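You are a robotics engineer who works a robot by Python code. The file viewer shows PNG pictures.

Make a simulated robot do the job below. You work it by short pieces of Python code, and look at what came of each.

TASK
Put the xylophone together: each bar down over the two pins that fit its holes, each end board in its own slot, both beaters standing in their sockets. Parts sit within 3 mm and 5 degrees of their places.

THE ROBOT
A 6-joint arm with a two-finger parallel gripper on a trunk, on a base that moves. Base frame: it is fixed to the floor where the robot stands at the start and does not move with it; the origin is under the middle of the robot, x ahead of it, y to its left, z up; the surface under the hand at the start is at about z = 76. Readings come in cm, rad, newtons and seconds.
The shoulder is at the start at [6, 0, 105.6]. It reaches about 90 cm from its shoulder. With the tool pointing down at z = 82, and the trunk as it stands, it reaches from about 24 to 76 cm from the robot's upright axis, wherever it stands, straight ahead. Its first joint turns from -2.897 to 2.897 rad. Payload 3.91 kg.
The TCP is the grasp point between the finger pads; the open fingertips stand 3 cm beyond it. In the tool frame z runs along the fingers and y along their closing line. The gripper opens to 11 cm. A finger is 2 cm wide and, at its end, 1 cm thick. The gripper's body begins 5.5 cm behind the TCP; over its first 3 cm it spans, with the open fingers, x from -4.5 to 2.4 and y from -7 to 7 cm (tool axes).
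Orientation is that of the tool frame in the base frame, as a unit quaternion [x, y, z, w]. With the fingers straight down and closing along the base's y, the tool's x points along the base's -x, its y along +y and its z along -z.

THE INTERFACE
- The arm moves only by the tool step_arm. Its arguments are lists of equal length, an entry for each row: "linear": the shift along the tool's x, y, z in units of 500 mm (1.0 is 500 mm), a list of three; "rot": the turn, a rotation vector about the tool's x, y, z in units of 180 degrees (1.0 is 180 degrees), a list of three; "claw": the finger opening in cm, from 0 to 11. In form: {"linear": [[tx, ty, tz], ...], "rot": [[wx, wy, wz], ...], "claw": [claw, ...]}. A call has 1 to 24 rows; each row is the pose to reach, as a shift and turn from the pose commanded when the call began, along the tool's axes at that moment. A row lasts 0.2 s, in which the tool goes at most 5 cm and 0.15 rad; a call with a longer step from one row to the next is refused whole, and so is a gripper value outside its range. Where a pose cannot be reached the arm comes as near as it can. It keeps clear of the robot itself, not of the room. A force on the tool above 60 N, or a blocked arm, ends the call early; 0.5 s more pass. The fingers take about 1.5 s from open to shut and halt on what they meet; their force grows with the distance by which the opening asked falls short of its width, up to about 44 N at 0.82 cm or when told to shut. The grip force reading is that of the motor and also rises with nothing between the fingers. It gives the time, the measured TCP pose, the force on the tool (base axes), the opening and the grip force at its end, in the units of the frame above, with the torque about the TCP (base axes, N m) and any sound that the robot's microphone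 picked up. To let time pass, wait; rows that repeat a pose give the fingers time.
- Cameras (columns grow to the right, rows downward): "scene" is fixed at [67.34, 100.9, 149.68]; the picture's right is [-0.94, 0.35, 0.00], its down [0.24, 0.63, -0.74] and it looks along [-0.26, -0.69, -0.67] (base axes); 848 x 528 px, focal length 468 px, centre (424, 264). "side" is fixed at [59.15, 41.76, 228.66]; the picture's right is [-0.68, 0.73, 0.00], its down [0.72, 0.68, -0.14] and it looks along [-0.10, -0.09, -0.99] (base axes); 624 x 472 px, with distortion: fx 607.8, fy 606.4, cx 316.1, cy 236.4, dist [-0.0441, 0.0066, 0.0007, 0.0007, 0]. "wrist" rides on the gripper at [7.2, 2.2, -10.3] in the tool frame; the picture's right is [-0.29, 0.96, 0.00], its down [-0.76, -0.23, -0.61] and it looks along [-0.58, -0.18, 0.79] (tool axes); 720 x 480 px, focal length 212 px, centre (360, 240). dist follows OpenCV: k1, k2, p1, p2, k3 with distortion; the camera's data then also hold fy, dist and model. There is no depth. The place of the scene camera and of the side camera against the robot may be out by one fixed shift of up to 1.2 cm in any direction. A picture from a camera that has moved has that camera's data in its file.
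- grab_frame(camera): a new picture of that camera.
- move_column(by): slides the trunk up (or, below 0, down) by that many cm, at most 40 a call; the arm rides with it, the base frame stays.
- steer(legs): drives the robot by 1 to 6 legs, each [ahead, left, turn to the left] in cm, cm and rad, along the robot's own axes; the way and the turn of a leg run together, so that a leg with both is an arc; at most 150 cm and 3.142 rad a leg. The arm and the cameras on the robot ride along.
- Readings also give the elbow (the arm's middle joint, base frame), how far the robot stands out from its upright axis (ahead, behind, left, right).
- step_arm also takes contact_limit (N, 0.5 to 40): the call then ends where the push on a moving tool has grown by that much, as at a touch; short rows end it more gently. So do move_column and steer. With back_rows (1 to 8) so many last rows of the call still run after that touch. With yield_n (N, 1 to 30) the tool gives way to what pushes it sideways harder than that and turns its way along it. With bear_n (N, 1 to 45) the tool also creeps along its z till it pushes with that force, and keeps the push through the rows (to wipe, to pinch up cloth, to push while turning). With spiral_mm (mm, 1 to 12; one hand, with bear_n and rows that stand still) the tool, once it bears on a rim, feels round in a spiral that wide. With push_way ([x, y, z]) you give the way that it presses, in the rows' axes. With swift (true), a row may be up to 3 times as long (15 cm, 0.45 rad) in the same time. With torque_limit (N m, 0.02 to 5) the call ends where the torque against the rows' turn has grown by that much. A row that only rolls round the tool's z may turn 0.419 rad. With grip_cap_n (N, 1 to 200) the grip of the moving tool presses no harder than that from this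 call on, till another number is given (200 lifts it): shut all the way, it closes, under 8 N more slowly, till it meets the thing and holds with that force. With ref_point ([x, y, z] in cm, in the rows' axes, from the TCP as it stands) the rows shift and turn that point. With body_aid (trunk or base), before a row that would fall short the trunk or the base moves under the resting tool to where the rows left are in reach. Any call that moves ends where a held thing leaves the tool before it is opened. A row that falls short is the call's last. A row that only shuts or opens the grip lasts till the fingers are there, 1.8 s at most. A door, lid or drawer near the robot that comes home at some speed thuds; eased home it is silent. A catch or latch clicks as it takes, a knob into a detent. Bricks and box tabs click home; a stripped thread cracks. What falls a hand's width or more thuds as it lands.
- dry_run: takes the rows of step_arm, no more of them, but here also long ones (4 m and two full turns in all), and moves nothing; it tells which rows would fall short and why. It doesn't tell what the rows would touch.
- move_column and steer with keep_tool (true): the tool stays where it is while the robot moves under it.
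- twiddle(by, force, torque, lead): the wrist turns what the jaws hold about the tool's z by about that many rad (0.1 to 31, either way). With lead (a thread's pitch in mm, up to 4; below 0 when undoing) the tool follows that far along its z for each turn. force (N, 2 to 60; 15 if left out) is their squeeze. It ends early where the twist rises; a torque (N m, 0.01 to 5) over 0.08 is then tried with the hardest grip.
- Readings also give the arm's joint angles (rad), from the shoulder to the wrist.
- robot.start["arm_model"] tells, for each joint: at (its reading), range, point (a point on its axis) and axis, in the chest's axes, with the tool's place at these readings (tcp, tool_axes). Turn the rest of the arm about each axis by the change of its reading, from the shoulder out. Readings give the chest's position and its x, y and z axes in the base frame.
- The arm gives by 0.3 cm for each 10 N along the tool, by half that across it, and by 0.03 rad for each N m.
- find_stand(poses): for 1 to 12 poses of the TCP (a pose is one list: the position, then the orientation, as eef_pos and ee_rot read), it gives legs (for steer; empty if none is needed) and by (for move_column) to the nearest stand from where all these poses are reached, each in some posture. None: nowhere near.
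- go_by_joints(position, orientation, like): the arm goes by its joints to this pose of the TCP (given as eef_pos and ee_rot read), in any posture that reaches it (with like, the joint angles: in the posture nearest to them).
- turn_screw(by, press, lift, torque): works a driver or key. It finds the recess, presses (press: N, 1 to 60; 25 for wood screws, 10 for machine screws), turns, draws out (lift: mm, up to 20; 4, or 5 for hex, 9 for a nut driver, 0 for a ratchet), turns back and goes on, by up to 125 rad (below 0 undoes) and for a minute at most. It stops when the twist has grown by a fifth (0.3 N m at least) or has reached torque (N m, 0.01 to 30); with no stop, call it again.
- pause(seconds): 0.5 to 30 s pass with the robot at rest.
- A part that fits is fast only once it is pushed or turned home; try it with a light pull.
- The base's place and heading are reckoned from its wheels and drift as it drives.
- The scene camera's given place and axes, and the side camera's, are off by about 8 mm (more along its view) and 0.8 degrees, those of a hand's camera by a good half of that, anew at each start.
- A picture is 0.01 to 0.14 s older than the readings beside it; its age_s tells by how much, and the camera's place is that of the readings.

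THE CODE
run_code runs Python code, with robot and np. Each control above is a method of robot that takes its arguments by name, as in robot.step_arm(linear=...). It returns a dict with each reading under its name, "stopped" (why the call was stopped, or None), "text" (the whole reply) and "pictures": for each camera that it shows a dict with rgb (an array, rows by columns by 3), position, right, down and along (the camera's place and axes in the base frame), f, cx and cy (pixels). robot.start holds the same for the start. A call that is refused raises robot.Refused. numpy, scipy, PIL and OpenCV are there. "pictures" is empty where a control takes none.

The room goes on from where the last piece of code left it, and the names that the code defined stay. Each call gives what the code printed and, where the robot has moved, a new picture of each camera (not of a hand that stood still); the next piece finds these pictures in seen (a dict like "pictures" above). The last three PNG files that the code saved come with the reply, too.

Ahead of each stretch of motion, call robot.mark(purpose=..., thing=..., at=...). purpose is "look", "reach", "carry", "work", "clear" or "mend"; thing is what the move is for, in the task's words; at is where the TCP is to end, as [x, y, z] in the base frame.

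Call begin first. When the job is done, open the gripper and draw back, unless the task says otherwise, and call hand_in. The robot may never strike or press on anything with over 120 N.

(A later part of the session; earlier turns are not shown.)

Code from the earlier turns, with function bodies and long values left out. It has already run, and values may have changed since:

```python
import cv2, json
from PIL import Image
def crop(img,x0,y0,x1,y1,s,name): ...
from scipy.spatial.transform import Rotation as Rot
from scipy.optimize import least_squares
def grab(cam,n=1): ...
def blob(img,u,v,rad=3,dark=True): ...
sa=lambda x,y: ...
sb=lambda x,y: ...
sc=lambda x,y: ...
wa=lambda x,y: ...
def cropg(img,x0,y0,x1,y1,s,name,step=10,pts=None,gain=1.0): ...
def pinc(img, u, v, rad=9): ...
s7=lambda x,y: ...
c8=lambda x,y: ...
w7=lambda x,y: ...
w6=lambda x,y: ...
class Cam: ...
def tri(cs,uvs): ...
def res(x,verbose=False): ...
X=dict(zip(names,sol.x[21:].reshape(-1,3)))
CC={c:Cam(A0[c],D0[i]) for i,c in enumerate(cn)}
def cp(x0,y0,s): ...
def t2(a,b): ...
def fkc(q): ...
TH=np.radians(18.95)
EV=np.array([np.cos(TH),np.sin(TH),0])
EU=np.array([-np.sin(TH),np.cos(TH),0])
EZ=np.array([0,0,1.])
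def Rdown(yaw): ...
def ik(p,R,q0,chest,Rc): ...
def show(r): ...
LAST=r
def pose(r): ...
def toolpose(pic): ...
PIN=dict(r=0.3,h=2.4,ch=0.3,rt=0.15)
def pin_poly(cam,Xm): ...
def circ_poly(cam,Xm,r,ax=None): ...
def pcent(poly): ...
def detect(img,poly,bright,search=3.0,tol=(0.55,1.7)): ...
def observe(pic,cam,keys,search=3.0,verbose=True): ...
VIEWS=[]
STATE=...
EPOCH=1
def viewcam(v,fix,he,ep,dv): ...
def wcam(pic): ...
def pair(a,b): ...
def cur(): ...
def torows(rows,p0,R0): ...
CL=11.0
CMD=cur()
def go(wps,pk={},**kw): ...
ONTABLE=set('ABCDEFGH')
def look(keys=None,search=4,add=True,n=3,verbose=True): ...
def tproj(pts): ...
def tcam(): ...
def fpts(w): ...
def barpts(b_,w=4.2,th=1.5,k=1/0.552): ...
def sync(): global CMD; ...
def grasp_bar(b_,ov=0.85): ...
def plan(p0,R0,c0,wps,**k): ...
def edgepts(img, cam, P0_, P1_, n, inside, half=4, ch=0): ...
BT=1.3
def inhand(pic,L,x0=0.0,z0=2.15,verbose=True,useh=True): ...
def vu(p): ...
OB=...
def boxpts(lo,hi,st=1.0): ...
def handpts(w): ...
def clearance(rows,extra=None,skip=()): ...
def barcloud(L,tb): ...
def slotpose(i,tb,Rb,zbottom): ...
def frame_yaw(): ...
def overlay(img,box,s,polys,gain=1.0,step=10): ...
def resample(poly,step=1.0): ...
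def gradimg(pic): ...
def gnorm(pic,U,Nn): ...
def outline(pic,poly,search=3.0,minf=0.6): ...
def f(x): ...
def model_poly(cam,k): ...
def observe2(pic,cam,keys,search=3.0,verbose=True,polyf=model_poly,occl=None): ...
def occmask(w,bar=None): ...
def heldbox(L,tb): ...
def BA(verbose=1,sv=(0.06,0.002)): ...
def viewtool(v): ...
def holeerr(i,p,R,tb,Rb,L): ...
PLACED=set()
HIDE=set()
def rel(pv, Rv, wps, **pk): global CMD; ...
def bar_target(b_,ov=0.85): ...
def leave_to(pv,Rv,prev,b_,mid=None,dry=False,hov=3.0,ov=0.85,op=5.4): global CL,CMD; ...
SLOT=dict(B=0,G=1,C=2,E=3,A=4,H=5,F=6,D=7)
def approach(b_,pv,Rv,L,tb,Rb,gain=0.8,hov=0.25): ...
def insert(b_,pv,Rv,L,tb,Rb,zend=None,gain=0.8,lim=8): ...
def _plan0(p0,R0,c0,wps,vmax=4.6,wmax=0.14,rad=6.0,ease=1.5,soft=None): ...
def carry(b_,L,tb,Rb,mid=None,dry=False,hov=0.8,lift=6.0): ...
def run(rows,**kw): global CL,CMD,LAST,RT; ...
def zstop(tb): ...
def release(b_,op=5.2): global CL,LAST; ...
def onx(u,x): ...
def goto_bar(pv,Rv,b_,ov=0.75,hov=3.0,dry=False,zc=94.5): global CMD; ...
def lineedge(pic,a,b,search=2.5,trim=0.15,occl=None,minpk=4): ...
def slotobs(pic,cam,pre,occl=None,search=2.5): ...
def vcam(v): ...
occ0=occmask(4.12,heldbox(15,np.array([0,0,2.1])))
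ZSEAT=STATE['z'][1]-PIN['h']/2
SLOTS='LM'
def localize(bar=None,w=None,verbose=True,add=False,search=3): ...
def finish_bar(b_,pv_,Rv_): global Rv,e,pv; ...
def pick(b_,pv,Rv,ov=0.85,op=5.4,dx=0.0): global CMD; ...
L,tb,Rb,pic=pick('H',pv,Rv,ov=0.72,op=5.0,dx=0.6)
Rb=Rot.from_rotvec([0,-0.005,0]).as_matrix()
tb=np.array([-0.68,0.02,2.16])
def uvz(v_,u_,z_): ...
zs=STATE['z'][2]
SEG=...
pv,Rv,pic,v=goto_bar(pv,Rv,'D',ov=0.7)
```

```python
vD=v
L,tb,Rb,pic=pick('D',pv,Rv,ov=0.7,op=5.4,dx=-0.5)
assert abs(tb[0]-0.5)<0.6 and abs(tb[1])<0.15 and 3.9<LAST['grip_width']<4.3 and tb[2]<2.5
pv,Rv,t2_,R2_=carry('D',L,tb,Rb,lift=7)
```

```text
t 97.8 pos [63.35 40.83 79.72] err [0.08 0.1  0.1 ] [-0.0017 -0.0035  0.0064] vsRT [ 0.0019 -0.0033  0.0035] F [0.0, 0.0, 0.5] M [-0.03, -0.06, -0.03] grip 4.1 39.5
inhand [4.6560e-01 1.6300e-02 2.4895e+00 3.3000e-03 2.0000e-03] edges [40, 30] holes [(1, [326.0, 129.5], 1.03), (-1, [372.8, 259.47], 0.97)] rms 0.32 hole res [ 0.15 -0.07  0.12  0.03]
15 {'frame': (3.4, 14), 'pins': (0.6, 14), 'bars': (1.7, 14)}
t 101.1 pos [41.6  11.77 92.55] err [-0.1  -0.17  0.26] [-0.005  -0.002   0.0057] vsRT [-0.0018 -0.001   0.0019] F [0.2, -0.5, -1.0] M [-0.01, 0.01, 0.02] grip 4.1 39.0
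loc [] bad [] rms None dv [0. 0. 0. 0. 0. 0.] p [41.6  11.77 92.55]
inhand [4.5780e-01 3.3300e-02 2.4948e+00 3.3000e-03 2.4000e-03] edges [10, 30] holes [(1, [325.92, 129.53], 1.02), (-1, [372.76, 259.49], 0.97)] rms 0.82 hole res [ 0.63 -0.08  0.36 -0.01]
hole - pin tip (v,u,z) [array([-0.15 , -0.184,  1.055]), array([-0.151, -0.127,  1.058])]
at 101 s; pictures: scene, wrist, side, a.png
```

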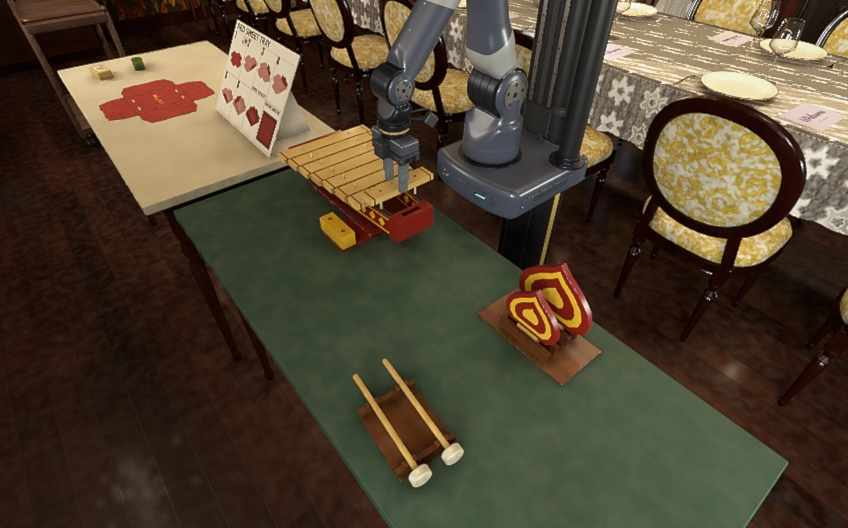

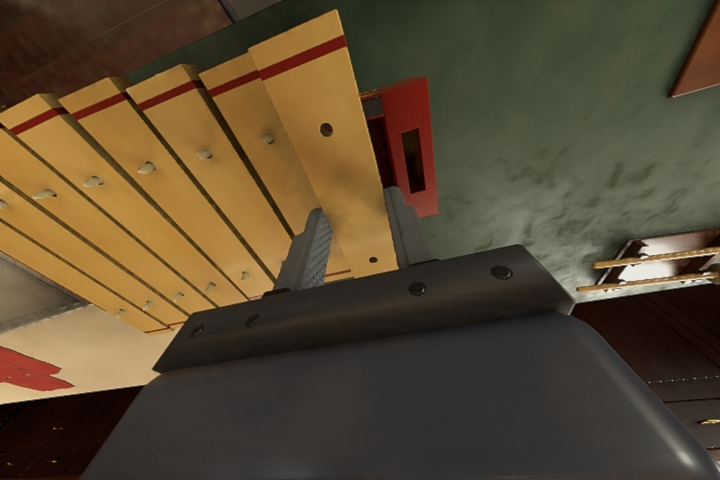

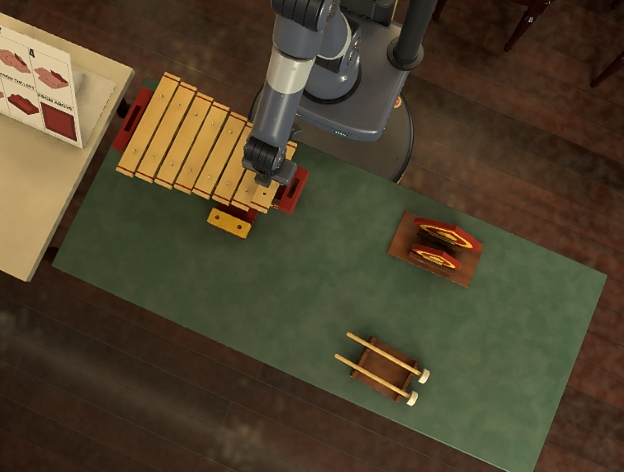

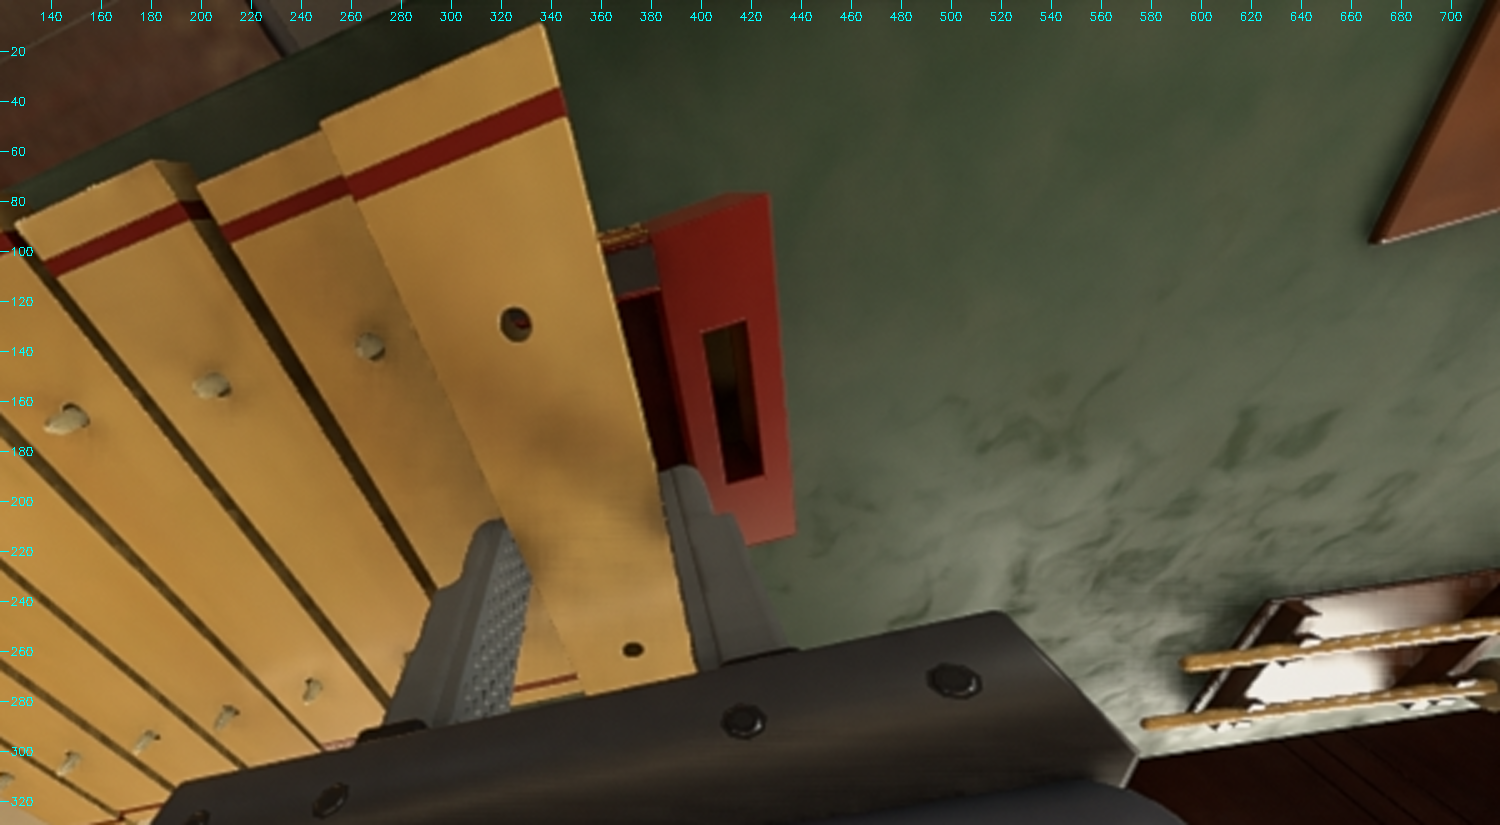

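```python
def tip_poly(cam,k):
    an=np.linspace(0,2*np.pi,24,endpoint=False); cs=np.stack([np.cos(an),np.sin(an),0*an],1); Xm=X[k]; zb=ZSEAT+BT-Xm[2]
    P=np.vstack([Xm+PIN['r']*cs+[0,0,zb],Xm+PIN['r']*cs+[0,0,PIN['h']/2-PIN['ch']],Xm+PIN['rt']*cs+[0,0,PIN['h']/2]])
    return cv2.convexHull(cam.proj(P).astype(np.float32))[:,0]
def tipobs(pic,cam,occ,search=2.0):
    if 'blue' not in pic:
        f_=pic['f32']; b=f_[...,2]/(f_[...,0]+10)*300; pic['blue']={'f32':np.stack([b,b,b],-1)}
    o={}
    for k in X:
        if k[0] in 'nf' and int(k[1]) in PLACED and ((X[k]-cam.t)@cam.R)[2]>5:
            poly=tip_poly(cam,k); q=np.round(poly).astype(int)
            if q.min()<3 or q[:,0].max()>716 or q[:,1].max()>476 or occ[q[:,1],q[:,0]].any() or pcent(poly)[1]<30: continue
            t=outline(pic['blue'],poly,search,0.7)
            if t is None or abs(t[1])>0.7 or t[2]>0.4: continue
            o[k]=cam.proj(X[k])+t[0]
    return o
for i in (17,20,21):
    v=VIEWS[i]; c=vcam(v); o=tipobs(v['pic'],c,occ0); print(i,{k:(u-c.proj(X[k])).round(1).tolist() for k,u in o.items()})
def localize(bar=None,w=None,verbose=True,add=False,search=3,occ=None):
    pic,_=grab('wrist',3); c=wcam(pic)
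    if occ is None: occ=occmask(LAST['grip_width'] if w is None else w,bar)
    keys=[k for k in X if (k[0] in 'nf' and int(k[1]) not in PLACED and k not in HIDE) or (k[0]=='S' and k not in HIDE) or k[0] in ONTABLE]
    o=observe2(pic,c,keys,search,False,occl=occ)
    v=dict(cam='wrist',pic=pic,obs=o,epoch=EPOCH,dv=np.zeros(6))
    def solve():
        P=np.array([X[k] for k in o]).reshape(-1,3); U=np.array(list(o.values())).reshape(-1,2); sg=np.array([0.3 if k[0] in 'LM' else 0.5 if (k[0] in 'nf' and int(k[1]) in PLACED) else 0.2 for k in o])[:,None]
        def f(d): return np.concatenate([((viewcam(v,None,STATE['he'],None,d).proj(P)-U)/sg).ravel(),d[:3]/0.07,d[3:]/0.002])
        so=least_squares(f,np.zeros(6),loss='soft_l1',f_scale=1.5); v['dv']=so.x; return so.fun[:-6].reshape(-1,2)*sg
    if o: solve()
    for pre in SLOTS: o.update(slotobs(pic,vcam(v),pre,cv2.erode(occ,np.ones((13,13),np.uint8)),search=2.5 if len(o)>2 else 3.5))
    if o: solve()
    o.update(tipobs(pic,vcam(v),occ,2.0 if o else 3.0))
    e=solve() if o else np.zeros((0,2))
    bad=[k for k,ee in zip(list(o),e) if np.abs(ee).max()>1.0]
    for k in bad: o.pop(k)
    if bad and o: e=solve()
    p,R=viewtool(v); print('loc',list(o),'bad',bad,'rms',np.sqrt((e**2).mean()).round(2) if len(e) else None,'dv',v['dv'].round(3),'p',p.round(2))
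    return p,R,pic,v
pv,Rv,pic,v=localize(heldbox(L,tb)); print(holeerr(7,pv,Rv,tb,Rb,L))
```

```text
17 {'n2': [-0.3, 0.1], 'n3': [0.0, -0.0], 'f3': [-0.4, 2.1]}
20 {'n0': [0.2, -0.1], 'n2': [0.4, 0.3], 'n4': [-0.1, 0.1], 'n5': [0.1, 0.2], 'n6': [-0.4, 0.2], 'f5': [-0.2, -0.4]}
21 {'n0': [-1.1, 0.6], 'n1': [-1.1, 0.3], 'n2': [0.3, 0.7], 'n4': [-0.5, -0.0], 'n6': [-0.0, 0.2]}
loc ['Mno', 'Mni', 'Mfi', 'Mfo', 'n2', 'n3', 'n4', 'n5', 'f0', 'f1'] bad [] rms 0.15 dv [-0.008  0.009  0.097  0.001  0.001  0.002] p [41.66 11.78 92.47]
[array([-0.093, -0.185,  0.979]), array([-0.093, -0.139,  0.981])]
at 101 s; pictures: none, as the robot has not moved
```

```python
finish_bar('D',pv,Rv)
```

```text
t 102.9 pos [41.86 11.84 89.72] err [ 0.17 -0.07 -0.  ] [-0.0039 -0.0008 -0.0001] vsRT [-0.0034 -0.0008  0.0001] F [0.2, 0.7, -0.6] M [0.04, 0.06, -0.04] grip 4.1 39.2
loc ['Mno', 'Mni', 'Mfi', 'Mfo', 'n4', 'n6'] bad [] rms 0.12 dv [ 0.067 -0.005 -0.115  0.     0.     0.001] p [41.78 11.91 89.8 ]
inhand [ 4.7740e-01  5.1100e-02  2.3998e+00 -1.4000e-03 -1.5000e-03] edges [40, 30] holes [] rms 0.29 hole res []
hole - pin tip (v,u,z) [array([ 0.062, -0.072, -1.684]), array([ 0.062, -0.077, -1.688])] seat at -2.38
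ok True
['ft_force: [-0.1, -0.6, 0.5]', 'mean force: [-0.08, 0.35, -0.13]', 'gripper_force: 0.0']
inhand [ 5.0160e-01  7.7200e-02  3.0336e+00 -1.4000e-03  4.9000e-03] edges [40, 30] holes [] rms 0.35 hole res []
bar top z 86.77 seated 86.62
at 104 s; pictures: scene, wrist, side, a.png
```

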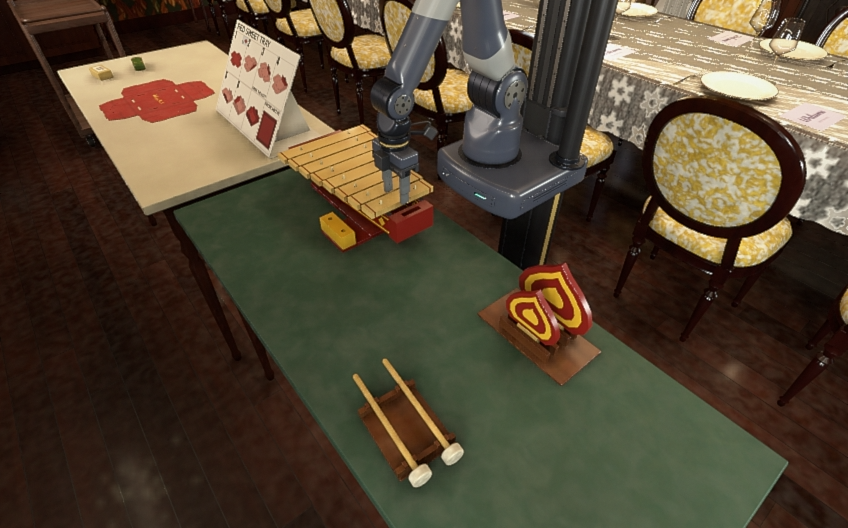

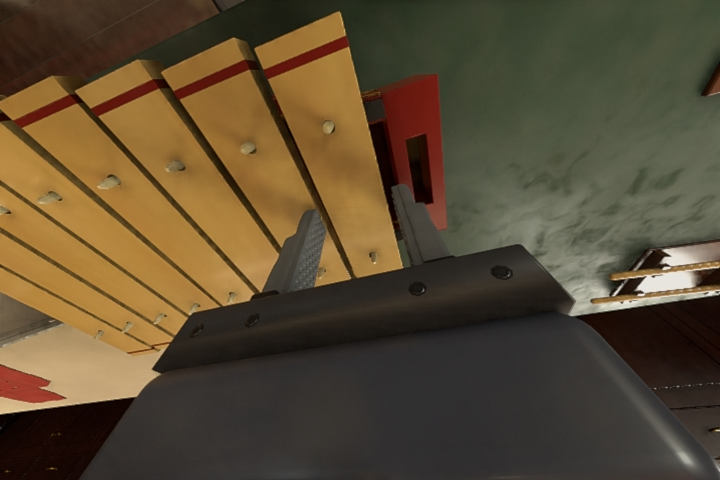

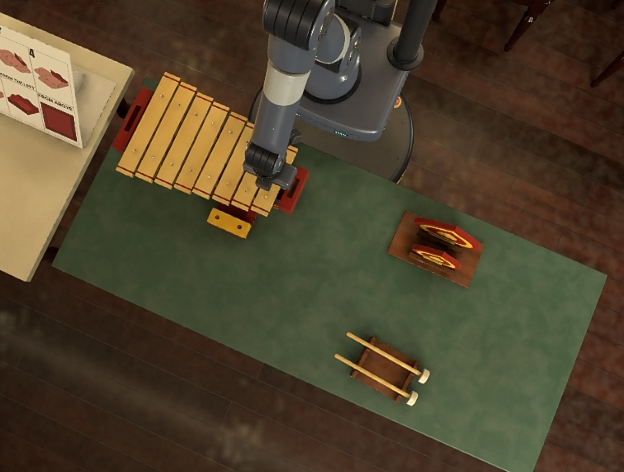

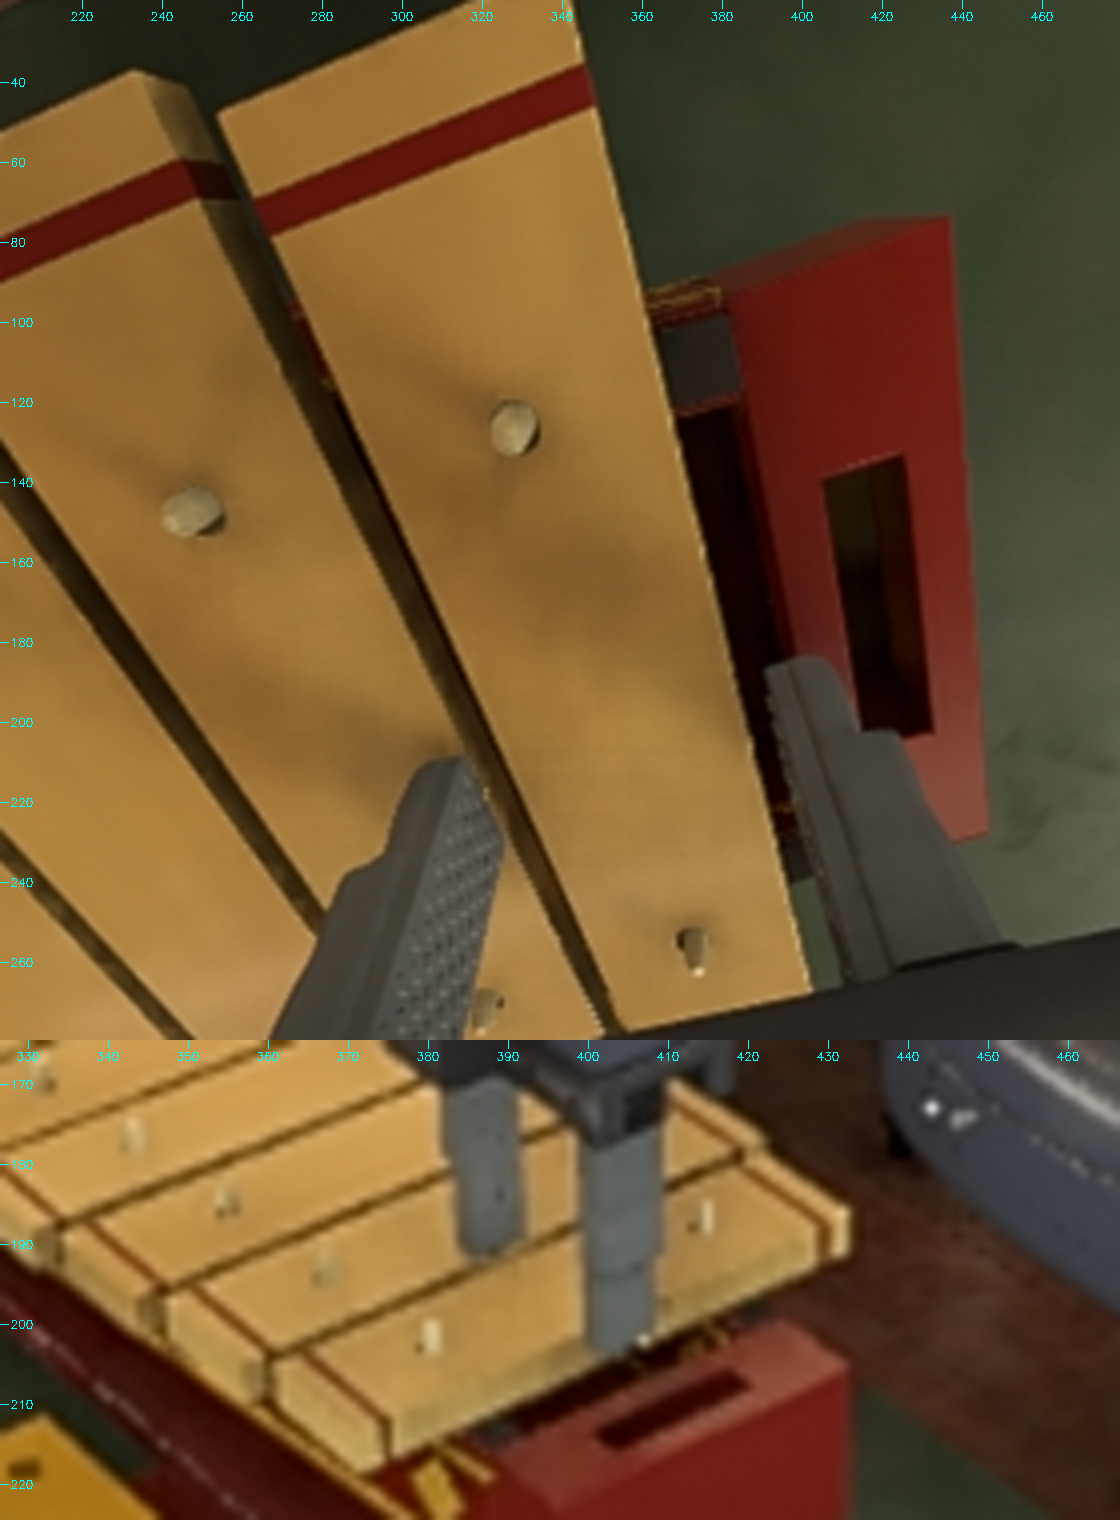

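```python
for i,v in enumerate(VIEWS):
    if v['cam']=='wrist': print(i,vu(toolpose(v['pic'])[0]).round(1),end='; ')
iF=[i for i,v in enumerate(VIEWS) if 'F0' in v['obs'] and v['cam']=='wrist' and 'G1' in v['obs']][-1]
iG=[i for i,v in enumerate(VIEWS) if 'G0' in v['obs'] and 'G1' in v['obs'] and 'D0' in v['obs'] and v['cam']=='wrist'][-1]
print(iF,iG)
cropg(VIEWS[iF]['pic']['rgb'],490,0,720,260,5,'a.png',gain=2.2)
cropg(VIEWS[iG]['pic']['rgb'],450,110,720,480,4,'b.png',gain=1.8)
pc,_=grab('scene',4)
cropg(pc['rgb'],495,255,600,370,11,'c.png',gain=1.4)
```

```text
2 [ 39.8 -24.3 106. ]; 3 [ 53.4 -11.  106. ]; 4 [67.8 -5.3 85. ]; 5 [68.  -5.6 79.6]; 6 [ 66.4 -10.3  79.6]; 7 [ 43.1 -35.9  92.2]; 8 [ 42.9 -36.   91. ]; 9 [78.6 -2.2 82.2]; 10 [ 42.9 -26.2  92.5]; 11 [ 71.1 -31.8  82.1]; 12 [ 42.8 -16.6  92. ]; 13 [40.6 18.5 82.4]; 14 [43.2 -7.6 91.3]; 15 [43.2 -7.  91. ]; 16 [55.9 30.2 82.6]; 17 [ 43.6 -31.1  92.1]; 18 [ 42.9 -30.9  91.2]; 19 [45.8 10.8 82.4]; 20 [ 43.1 -21.3  91.9]; 21 [ 42.4 -11.8  91.9]; 13 16
at 104 s; pictures: a.png, b.png, c.png
```

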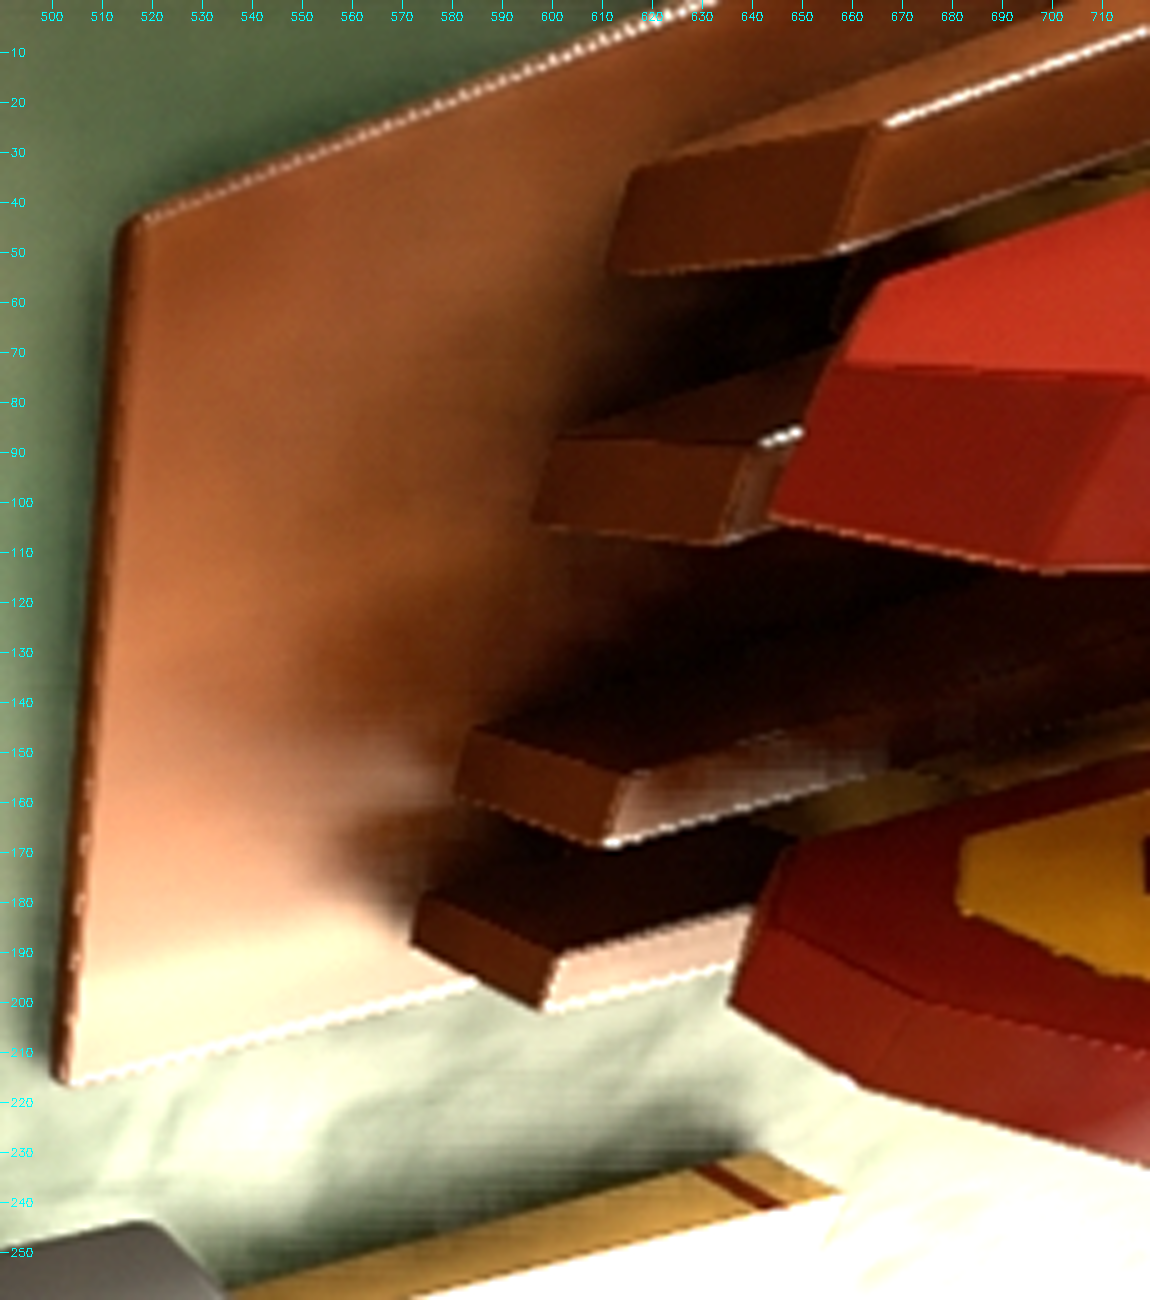

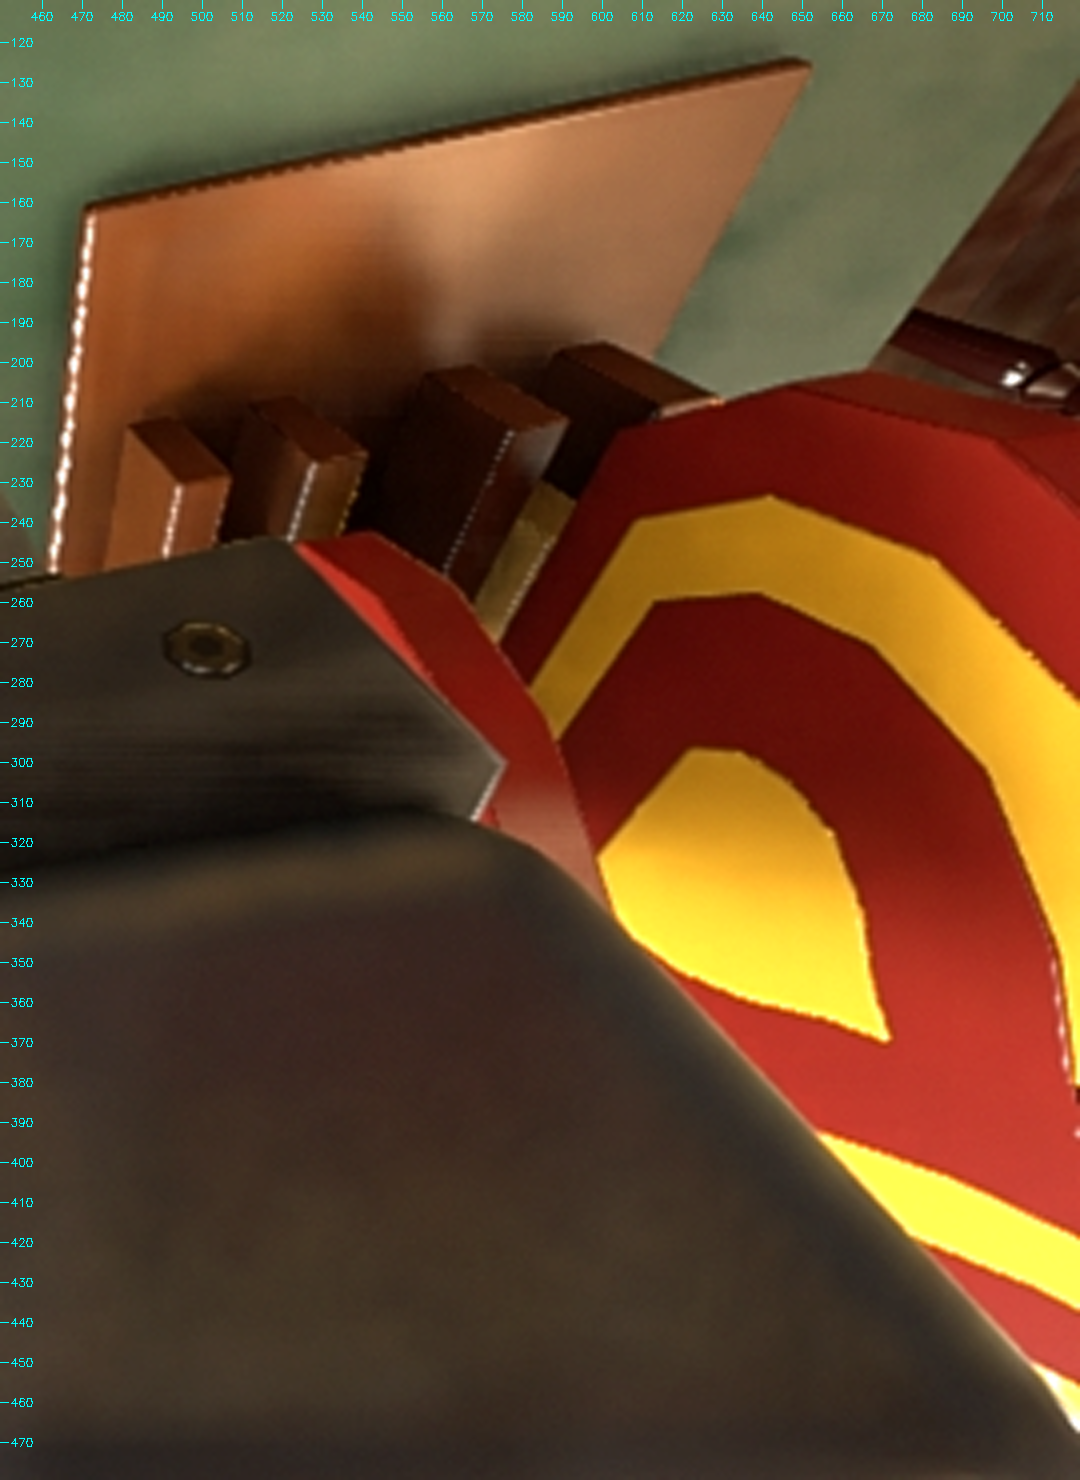

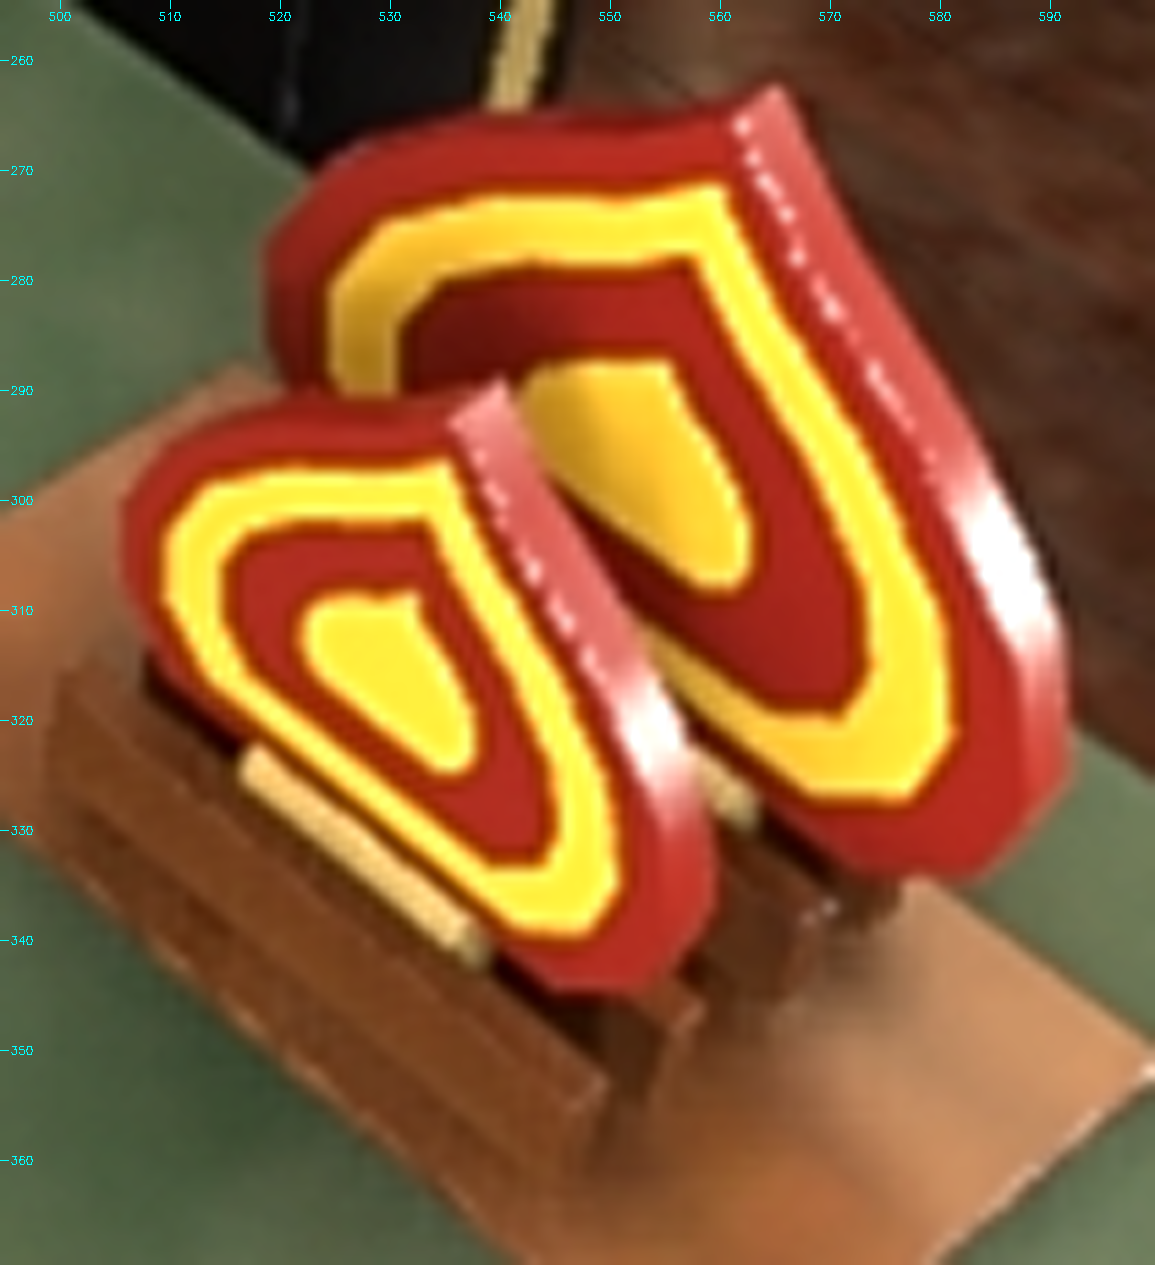

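```python
cG=vcam(VIEWS[iG]); cF=vcam(VIEWS[iF]); SC0=pc
def tr(l):
    Xx=tri([c for c,u in l],[u for c,u in l]); return vu(Xx).round(2),[(c.proj(Xx)-u).round(1).tolist() for c,u in l]
s11=cp(495,255,11); g4=cp(450,110,4); f5=cp(490,0,5); a11=cp(380,200,11)
print('big inner apex',tr([(cG,g4(890,1042)),(CC['scene'],s11(670,357))]))
print('big yellow apex',tr([(CC['side'],a11(803,343)),(CC['scene'],s11(724,181))]))
print('big apex f',tr([(CC['side'],a11(820,335)),(CC['scene'],s11(735,113))]),'b',tr([(CC['side'],a11(848,285)),(CC['scene'],s11(777,86))]))
print('big widest f',tr([(cG,g4(790,383)),(cF,f5(773,515))]),'b',tr([(cG,g4(872,369)),(cF,f5(835,365))]))
print('small widest f',tr([(cG,g4(293,544)),(cF,f5(728,1003))]),'b',tr([(cG,g4(373,532)),(cF,f5(765,928))]))
print('small apex f',tr([(CC['side'],a11(683,612)),(CC['scene'],s11(447,415))]),'b',tr([(CC['side'],a11(706,562)),(CC['scene'],s11(503,380))]))
print('rack rails',tr([(cG,g4(182,484)),(cF,f5(543,1011))]),tr([(cG,g4(229,476)),(cF,f5(557,956))]),tr([(cG,g4(316,462)),(cF,f5(607,846))]),tr([(cG,g4(368,452)),(cF,f5(625,775))]),tr([(cG,g4(513,429)),(cF,f5(722,545))]),tr([(cG,g4(570,420)),(cF,f5(748,445))]))
print('rack plate',tr([(cG,g4(90,208)),(cF,f5(68,1085))]),tr([(cG,g4(811,66)),(cF,f5(143,218))]))
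def rect(img,cam,O,ex,ez,xr,zr,s=50):
    xs=np.arange(xr[0],xr[1],1/s); zs_=np.arange(zr[1],zr[0],-1/s); XX,ZZ=np.meshgrid(xs,zs_)
    U=cam.proj(O+XX[...,None]*ex+ZZ[...,None]*ez).astype(np.float32)
    return cv2.remap(img,U[...,0],U[...,1],cv2.INTER_CUBIC)
```

```text
big inner apex (array([38.51, 40.83, 87.42]), [[1.4, 0.5], [-0.1, 0.3]])
big yellow apex (array([38.37, 40.74, 91.42]), [[0.4, -0.1], [-0.6, 0.0]])
big apex f (array([38.46, 40.71, 92.98]), [[0.2, -0.1], [-0.2, 0.0]]) b (array([37.33, 40.78, 92.98]), [[-0.2, 0.1], [0.3, -0.0]])
big widest f (array([38.44, 32.72, 81.37]), [[0.1, 0.2], [-0.4, 0.1]]) b (array([37.35, 32.73, 81.35]), [[0.1, 0.3], [-0.7, 0.2]])
small widest f (array([44.54, 35.07, 80.8 ]), [[0.1, 0.2], [-0.4, -0.0]]) b (array([43.38, 34.87, 80.99]), [[-0.0, -0.0], [0.0, 0.0]])
small apex f (array([44.42, 40.69, 89.84]), [[-0.4, 0.1], [0.5, -0.0]]) b (array([43.23, 40.76, 89.92]), [[-0.2, 0.1], [0.2, -0.0]])
rack rails (array([45.59, 34.84, 78.95]), [[0.1, 0.4], [-0.7, -0.0]]) (array([44.71, 34.81, 78.92]), [[0.0, 0.0], [-0.1, -0.0]]) (array([43.12, 34.84, 78.95]), [[0.1, 0.4], [-0.8, 0.0]]) (array([42.18, 34.79, 78.92]), [[0.0, 0.1], [-0.2, 0.0]]) (array([39.64, 34.83, 78.94]), [[0.2, 0.4], [-0.9, 0.2]]) (array([38.68, 34.79, 78.92]), [[-0.1, -0.2], [0.5, -0.1]])
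rack plate (array([46.83, 29.89, 76.46]), [[0.2, 1.1], [-1.1, 0.1]]) (array([34.97, 29.92, 76.46]), [[0.0, 0.0], [-0.1, 0.0]])
at 104 s; pictures: none, as the robot has not moved
```

```python
def grid(im,xr,zr,s):
    im=np.ascontiguousarray(im)
    for x in range(int(np.ceil(xr[0])),int(xr[1])+1):
        Xp=int((x-xr[0])*s); cv2.line(im,(Xp,0),(Xp,10),(0,255,255),1); cv2.putText(im,str(x),(Xp-6,22),0,0.4,(0,255,255),1)
    for z in range(int(np.ceil(zr[0])),int(zr[1])+1):
        Y=int((zr[1]-z)*s); cv2.line(im,(0,Y),(10,Y),(0,255,255),1); cv2.putText(im,str(z),(12,Y+4),0,0.4,(0,255,255),1)
    return im
gain=lambda im,g:np.clip(im.astype(float)*g,0,255).astype(np.uint8)
xr,zr=(-9,9),(-17,1)
b1=grid(gain(rect(SC0['rgb'],CC['scene'],uvz(38.46,40.75,92.98),EU,EZ,xr,zr,42),1.4),xr,zr,42)
b2=grid(gain(rect(VIEWS[iG]['pic']['rgb'],cG,uvz(38.46,40.75,92.98),EU,EZ,xr,zr,42),1.8),xr,zr,42)
Image.fromarray(np.hstack([b1,b2])).save('a.png')
xr,zr=(-7,7),(-14,1)
b1=grid(gain(rect(SC0['rgb'],CC['scene'],uvz(44.47,40.72,89.88),EU,EZ,xr,zr,55),1.4),xr,zr,55)
b2=grid(gain(rect(VIEWS[iF]['pic']['rgb'],cF,uvz(43.32,40.72,89.88),EU,EZ,xr,zr,55),2.5),xr,zr,55)
Image.fromarray(np.hstack([b1,b2])).save('b.png')
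```

```text
at 104 s; pictures: a.png, b.png
```

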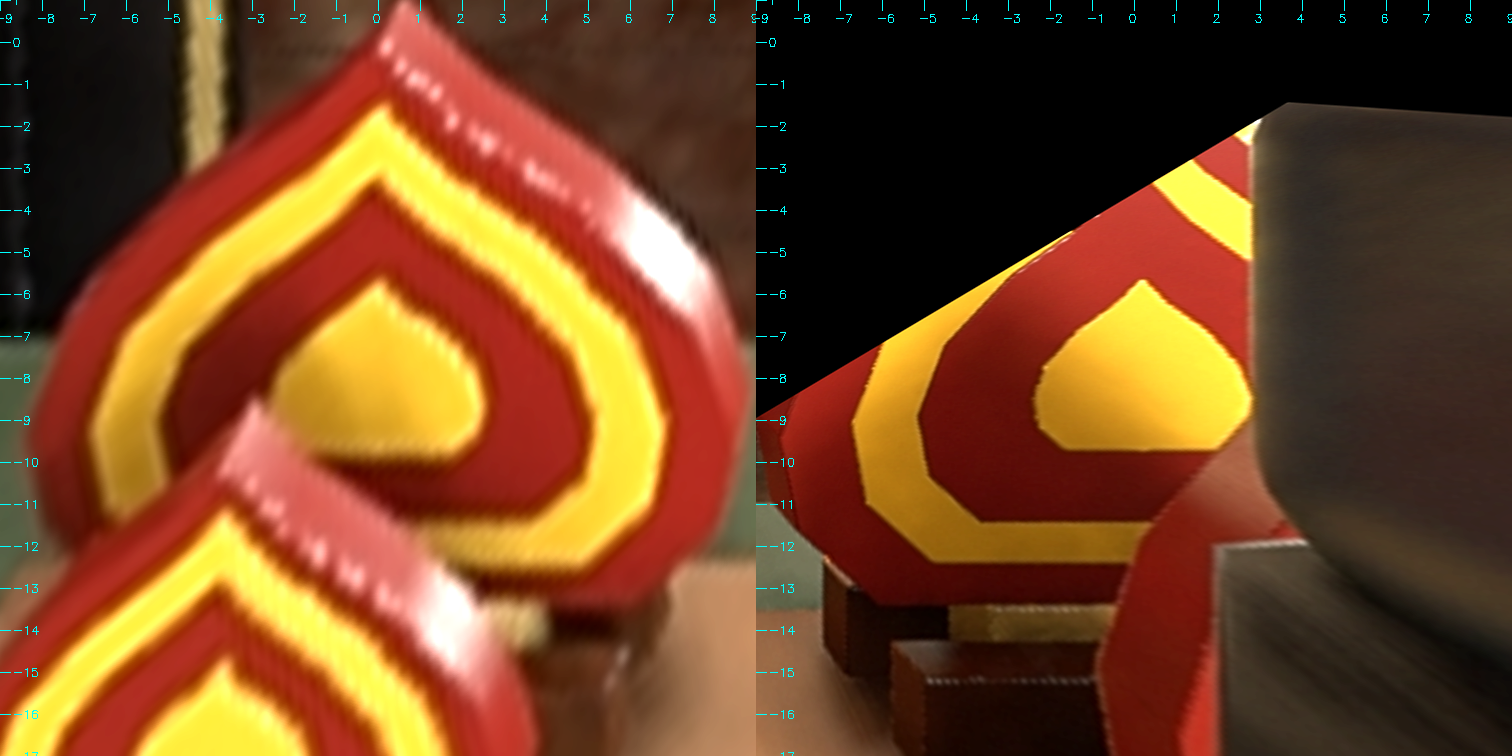

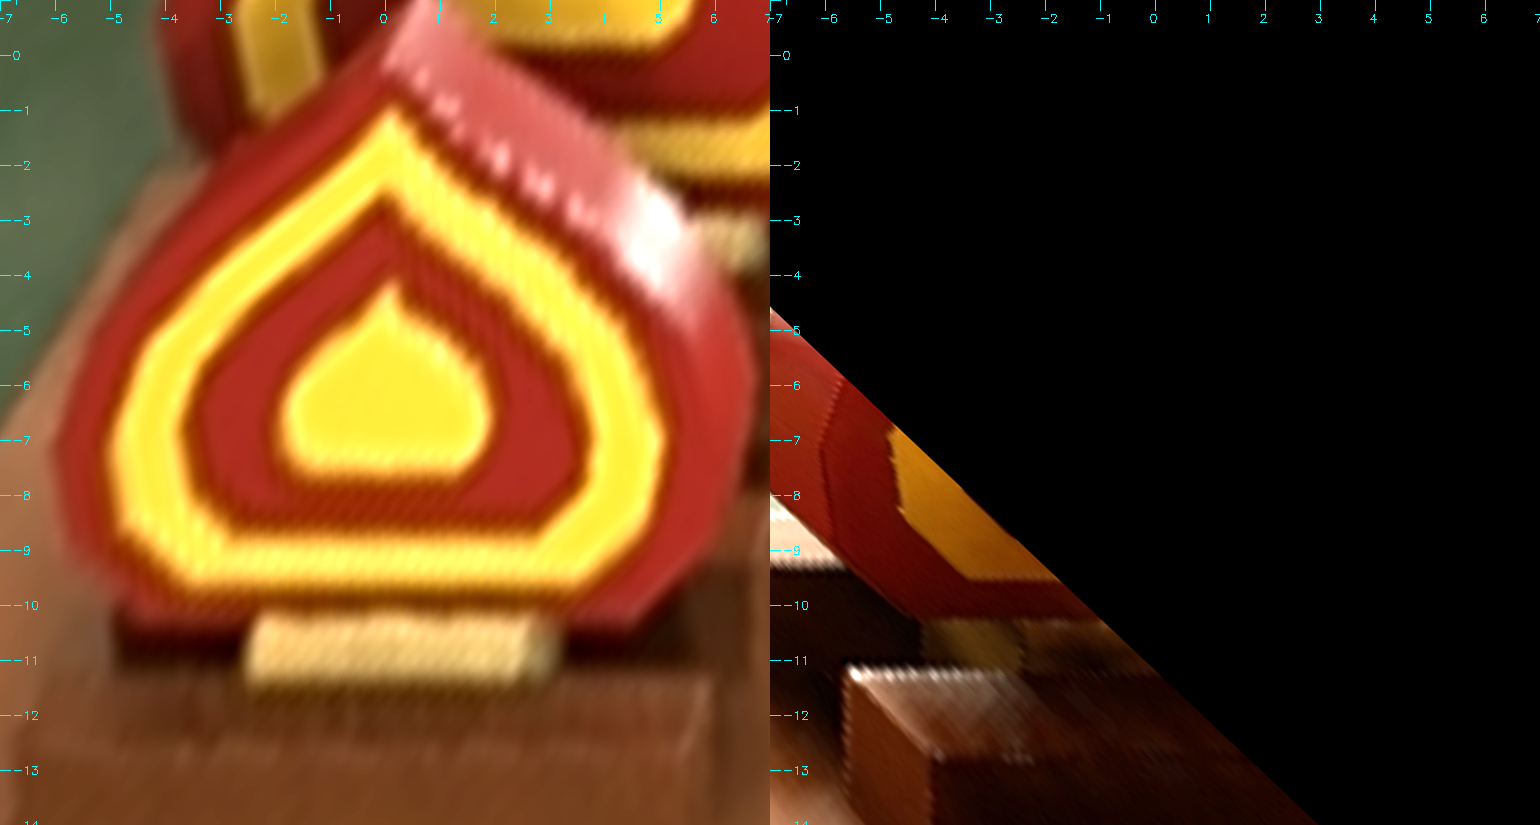

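```python
OB.pop('boards'); OB['big']=((37.3,32.3,76),(38.5,49.2,93)); OB['small']=((43.3,34.6,76),(44.5,46.8,89.9))
pv,Rv,pic,v=localize()
Rg=Rdown(TH+np.pi/2); ph=uvz(37.9,40.75,97.2)
rows=plan(pv,Rv,CL,[(pv+[0,0,7],Rv,CL),(ph+[0,0,3],Rg,4.2),(ph,Rg,4.2)],vmax=4.7); print(len(rows),clearance(rows[1:]))
CMD=(pv,Rv); robot.mark(purpose="reach",thing="large end board",at=uvz(37.9,40.75,90.3).round(2).tolist()); run(rows)
pic,_=grab('wrist',4); WB=pic
cropg(pic['rgb'],200,20,520,300,4.5,'a.png',gain=1.5)
```

```text
loc ['n4', 'n6', 'n7', 'f1', 'f7'] bad [] rms 0.2 dv [ 0.022 -0.012 -0.005  0.001  0.     0.   ] p [41.79 11.87 89.71]
17 {'big': (1.9, 14)}
t 107.7 pos [22.78 51.01 97.16] err [ 0.17  0.16 -0.04] [ 0.001  -0.0023 -0.003 ] vsRT [ 0.0002 -0.0038 -0.0035] F [-0.1, -0.1, 0.8] M [-0.01, -0.03, 0.02] grip 4.21 0.1
at 108 s; pictures: scene, wrist, side, a.png
```

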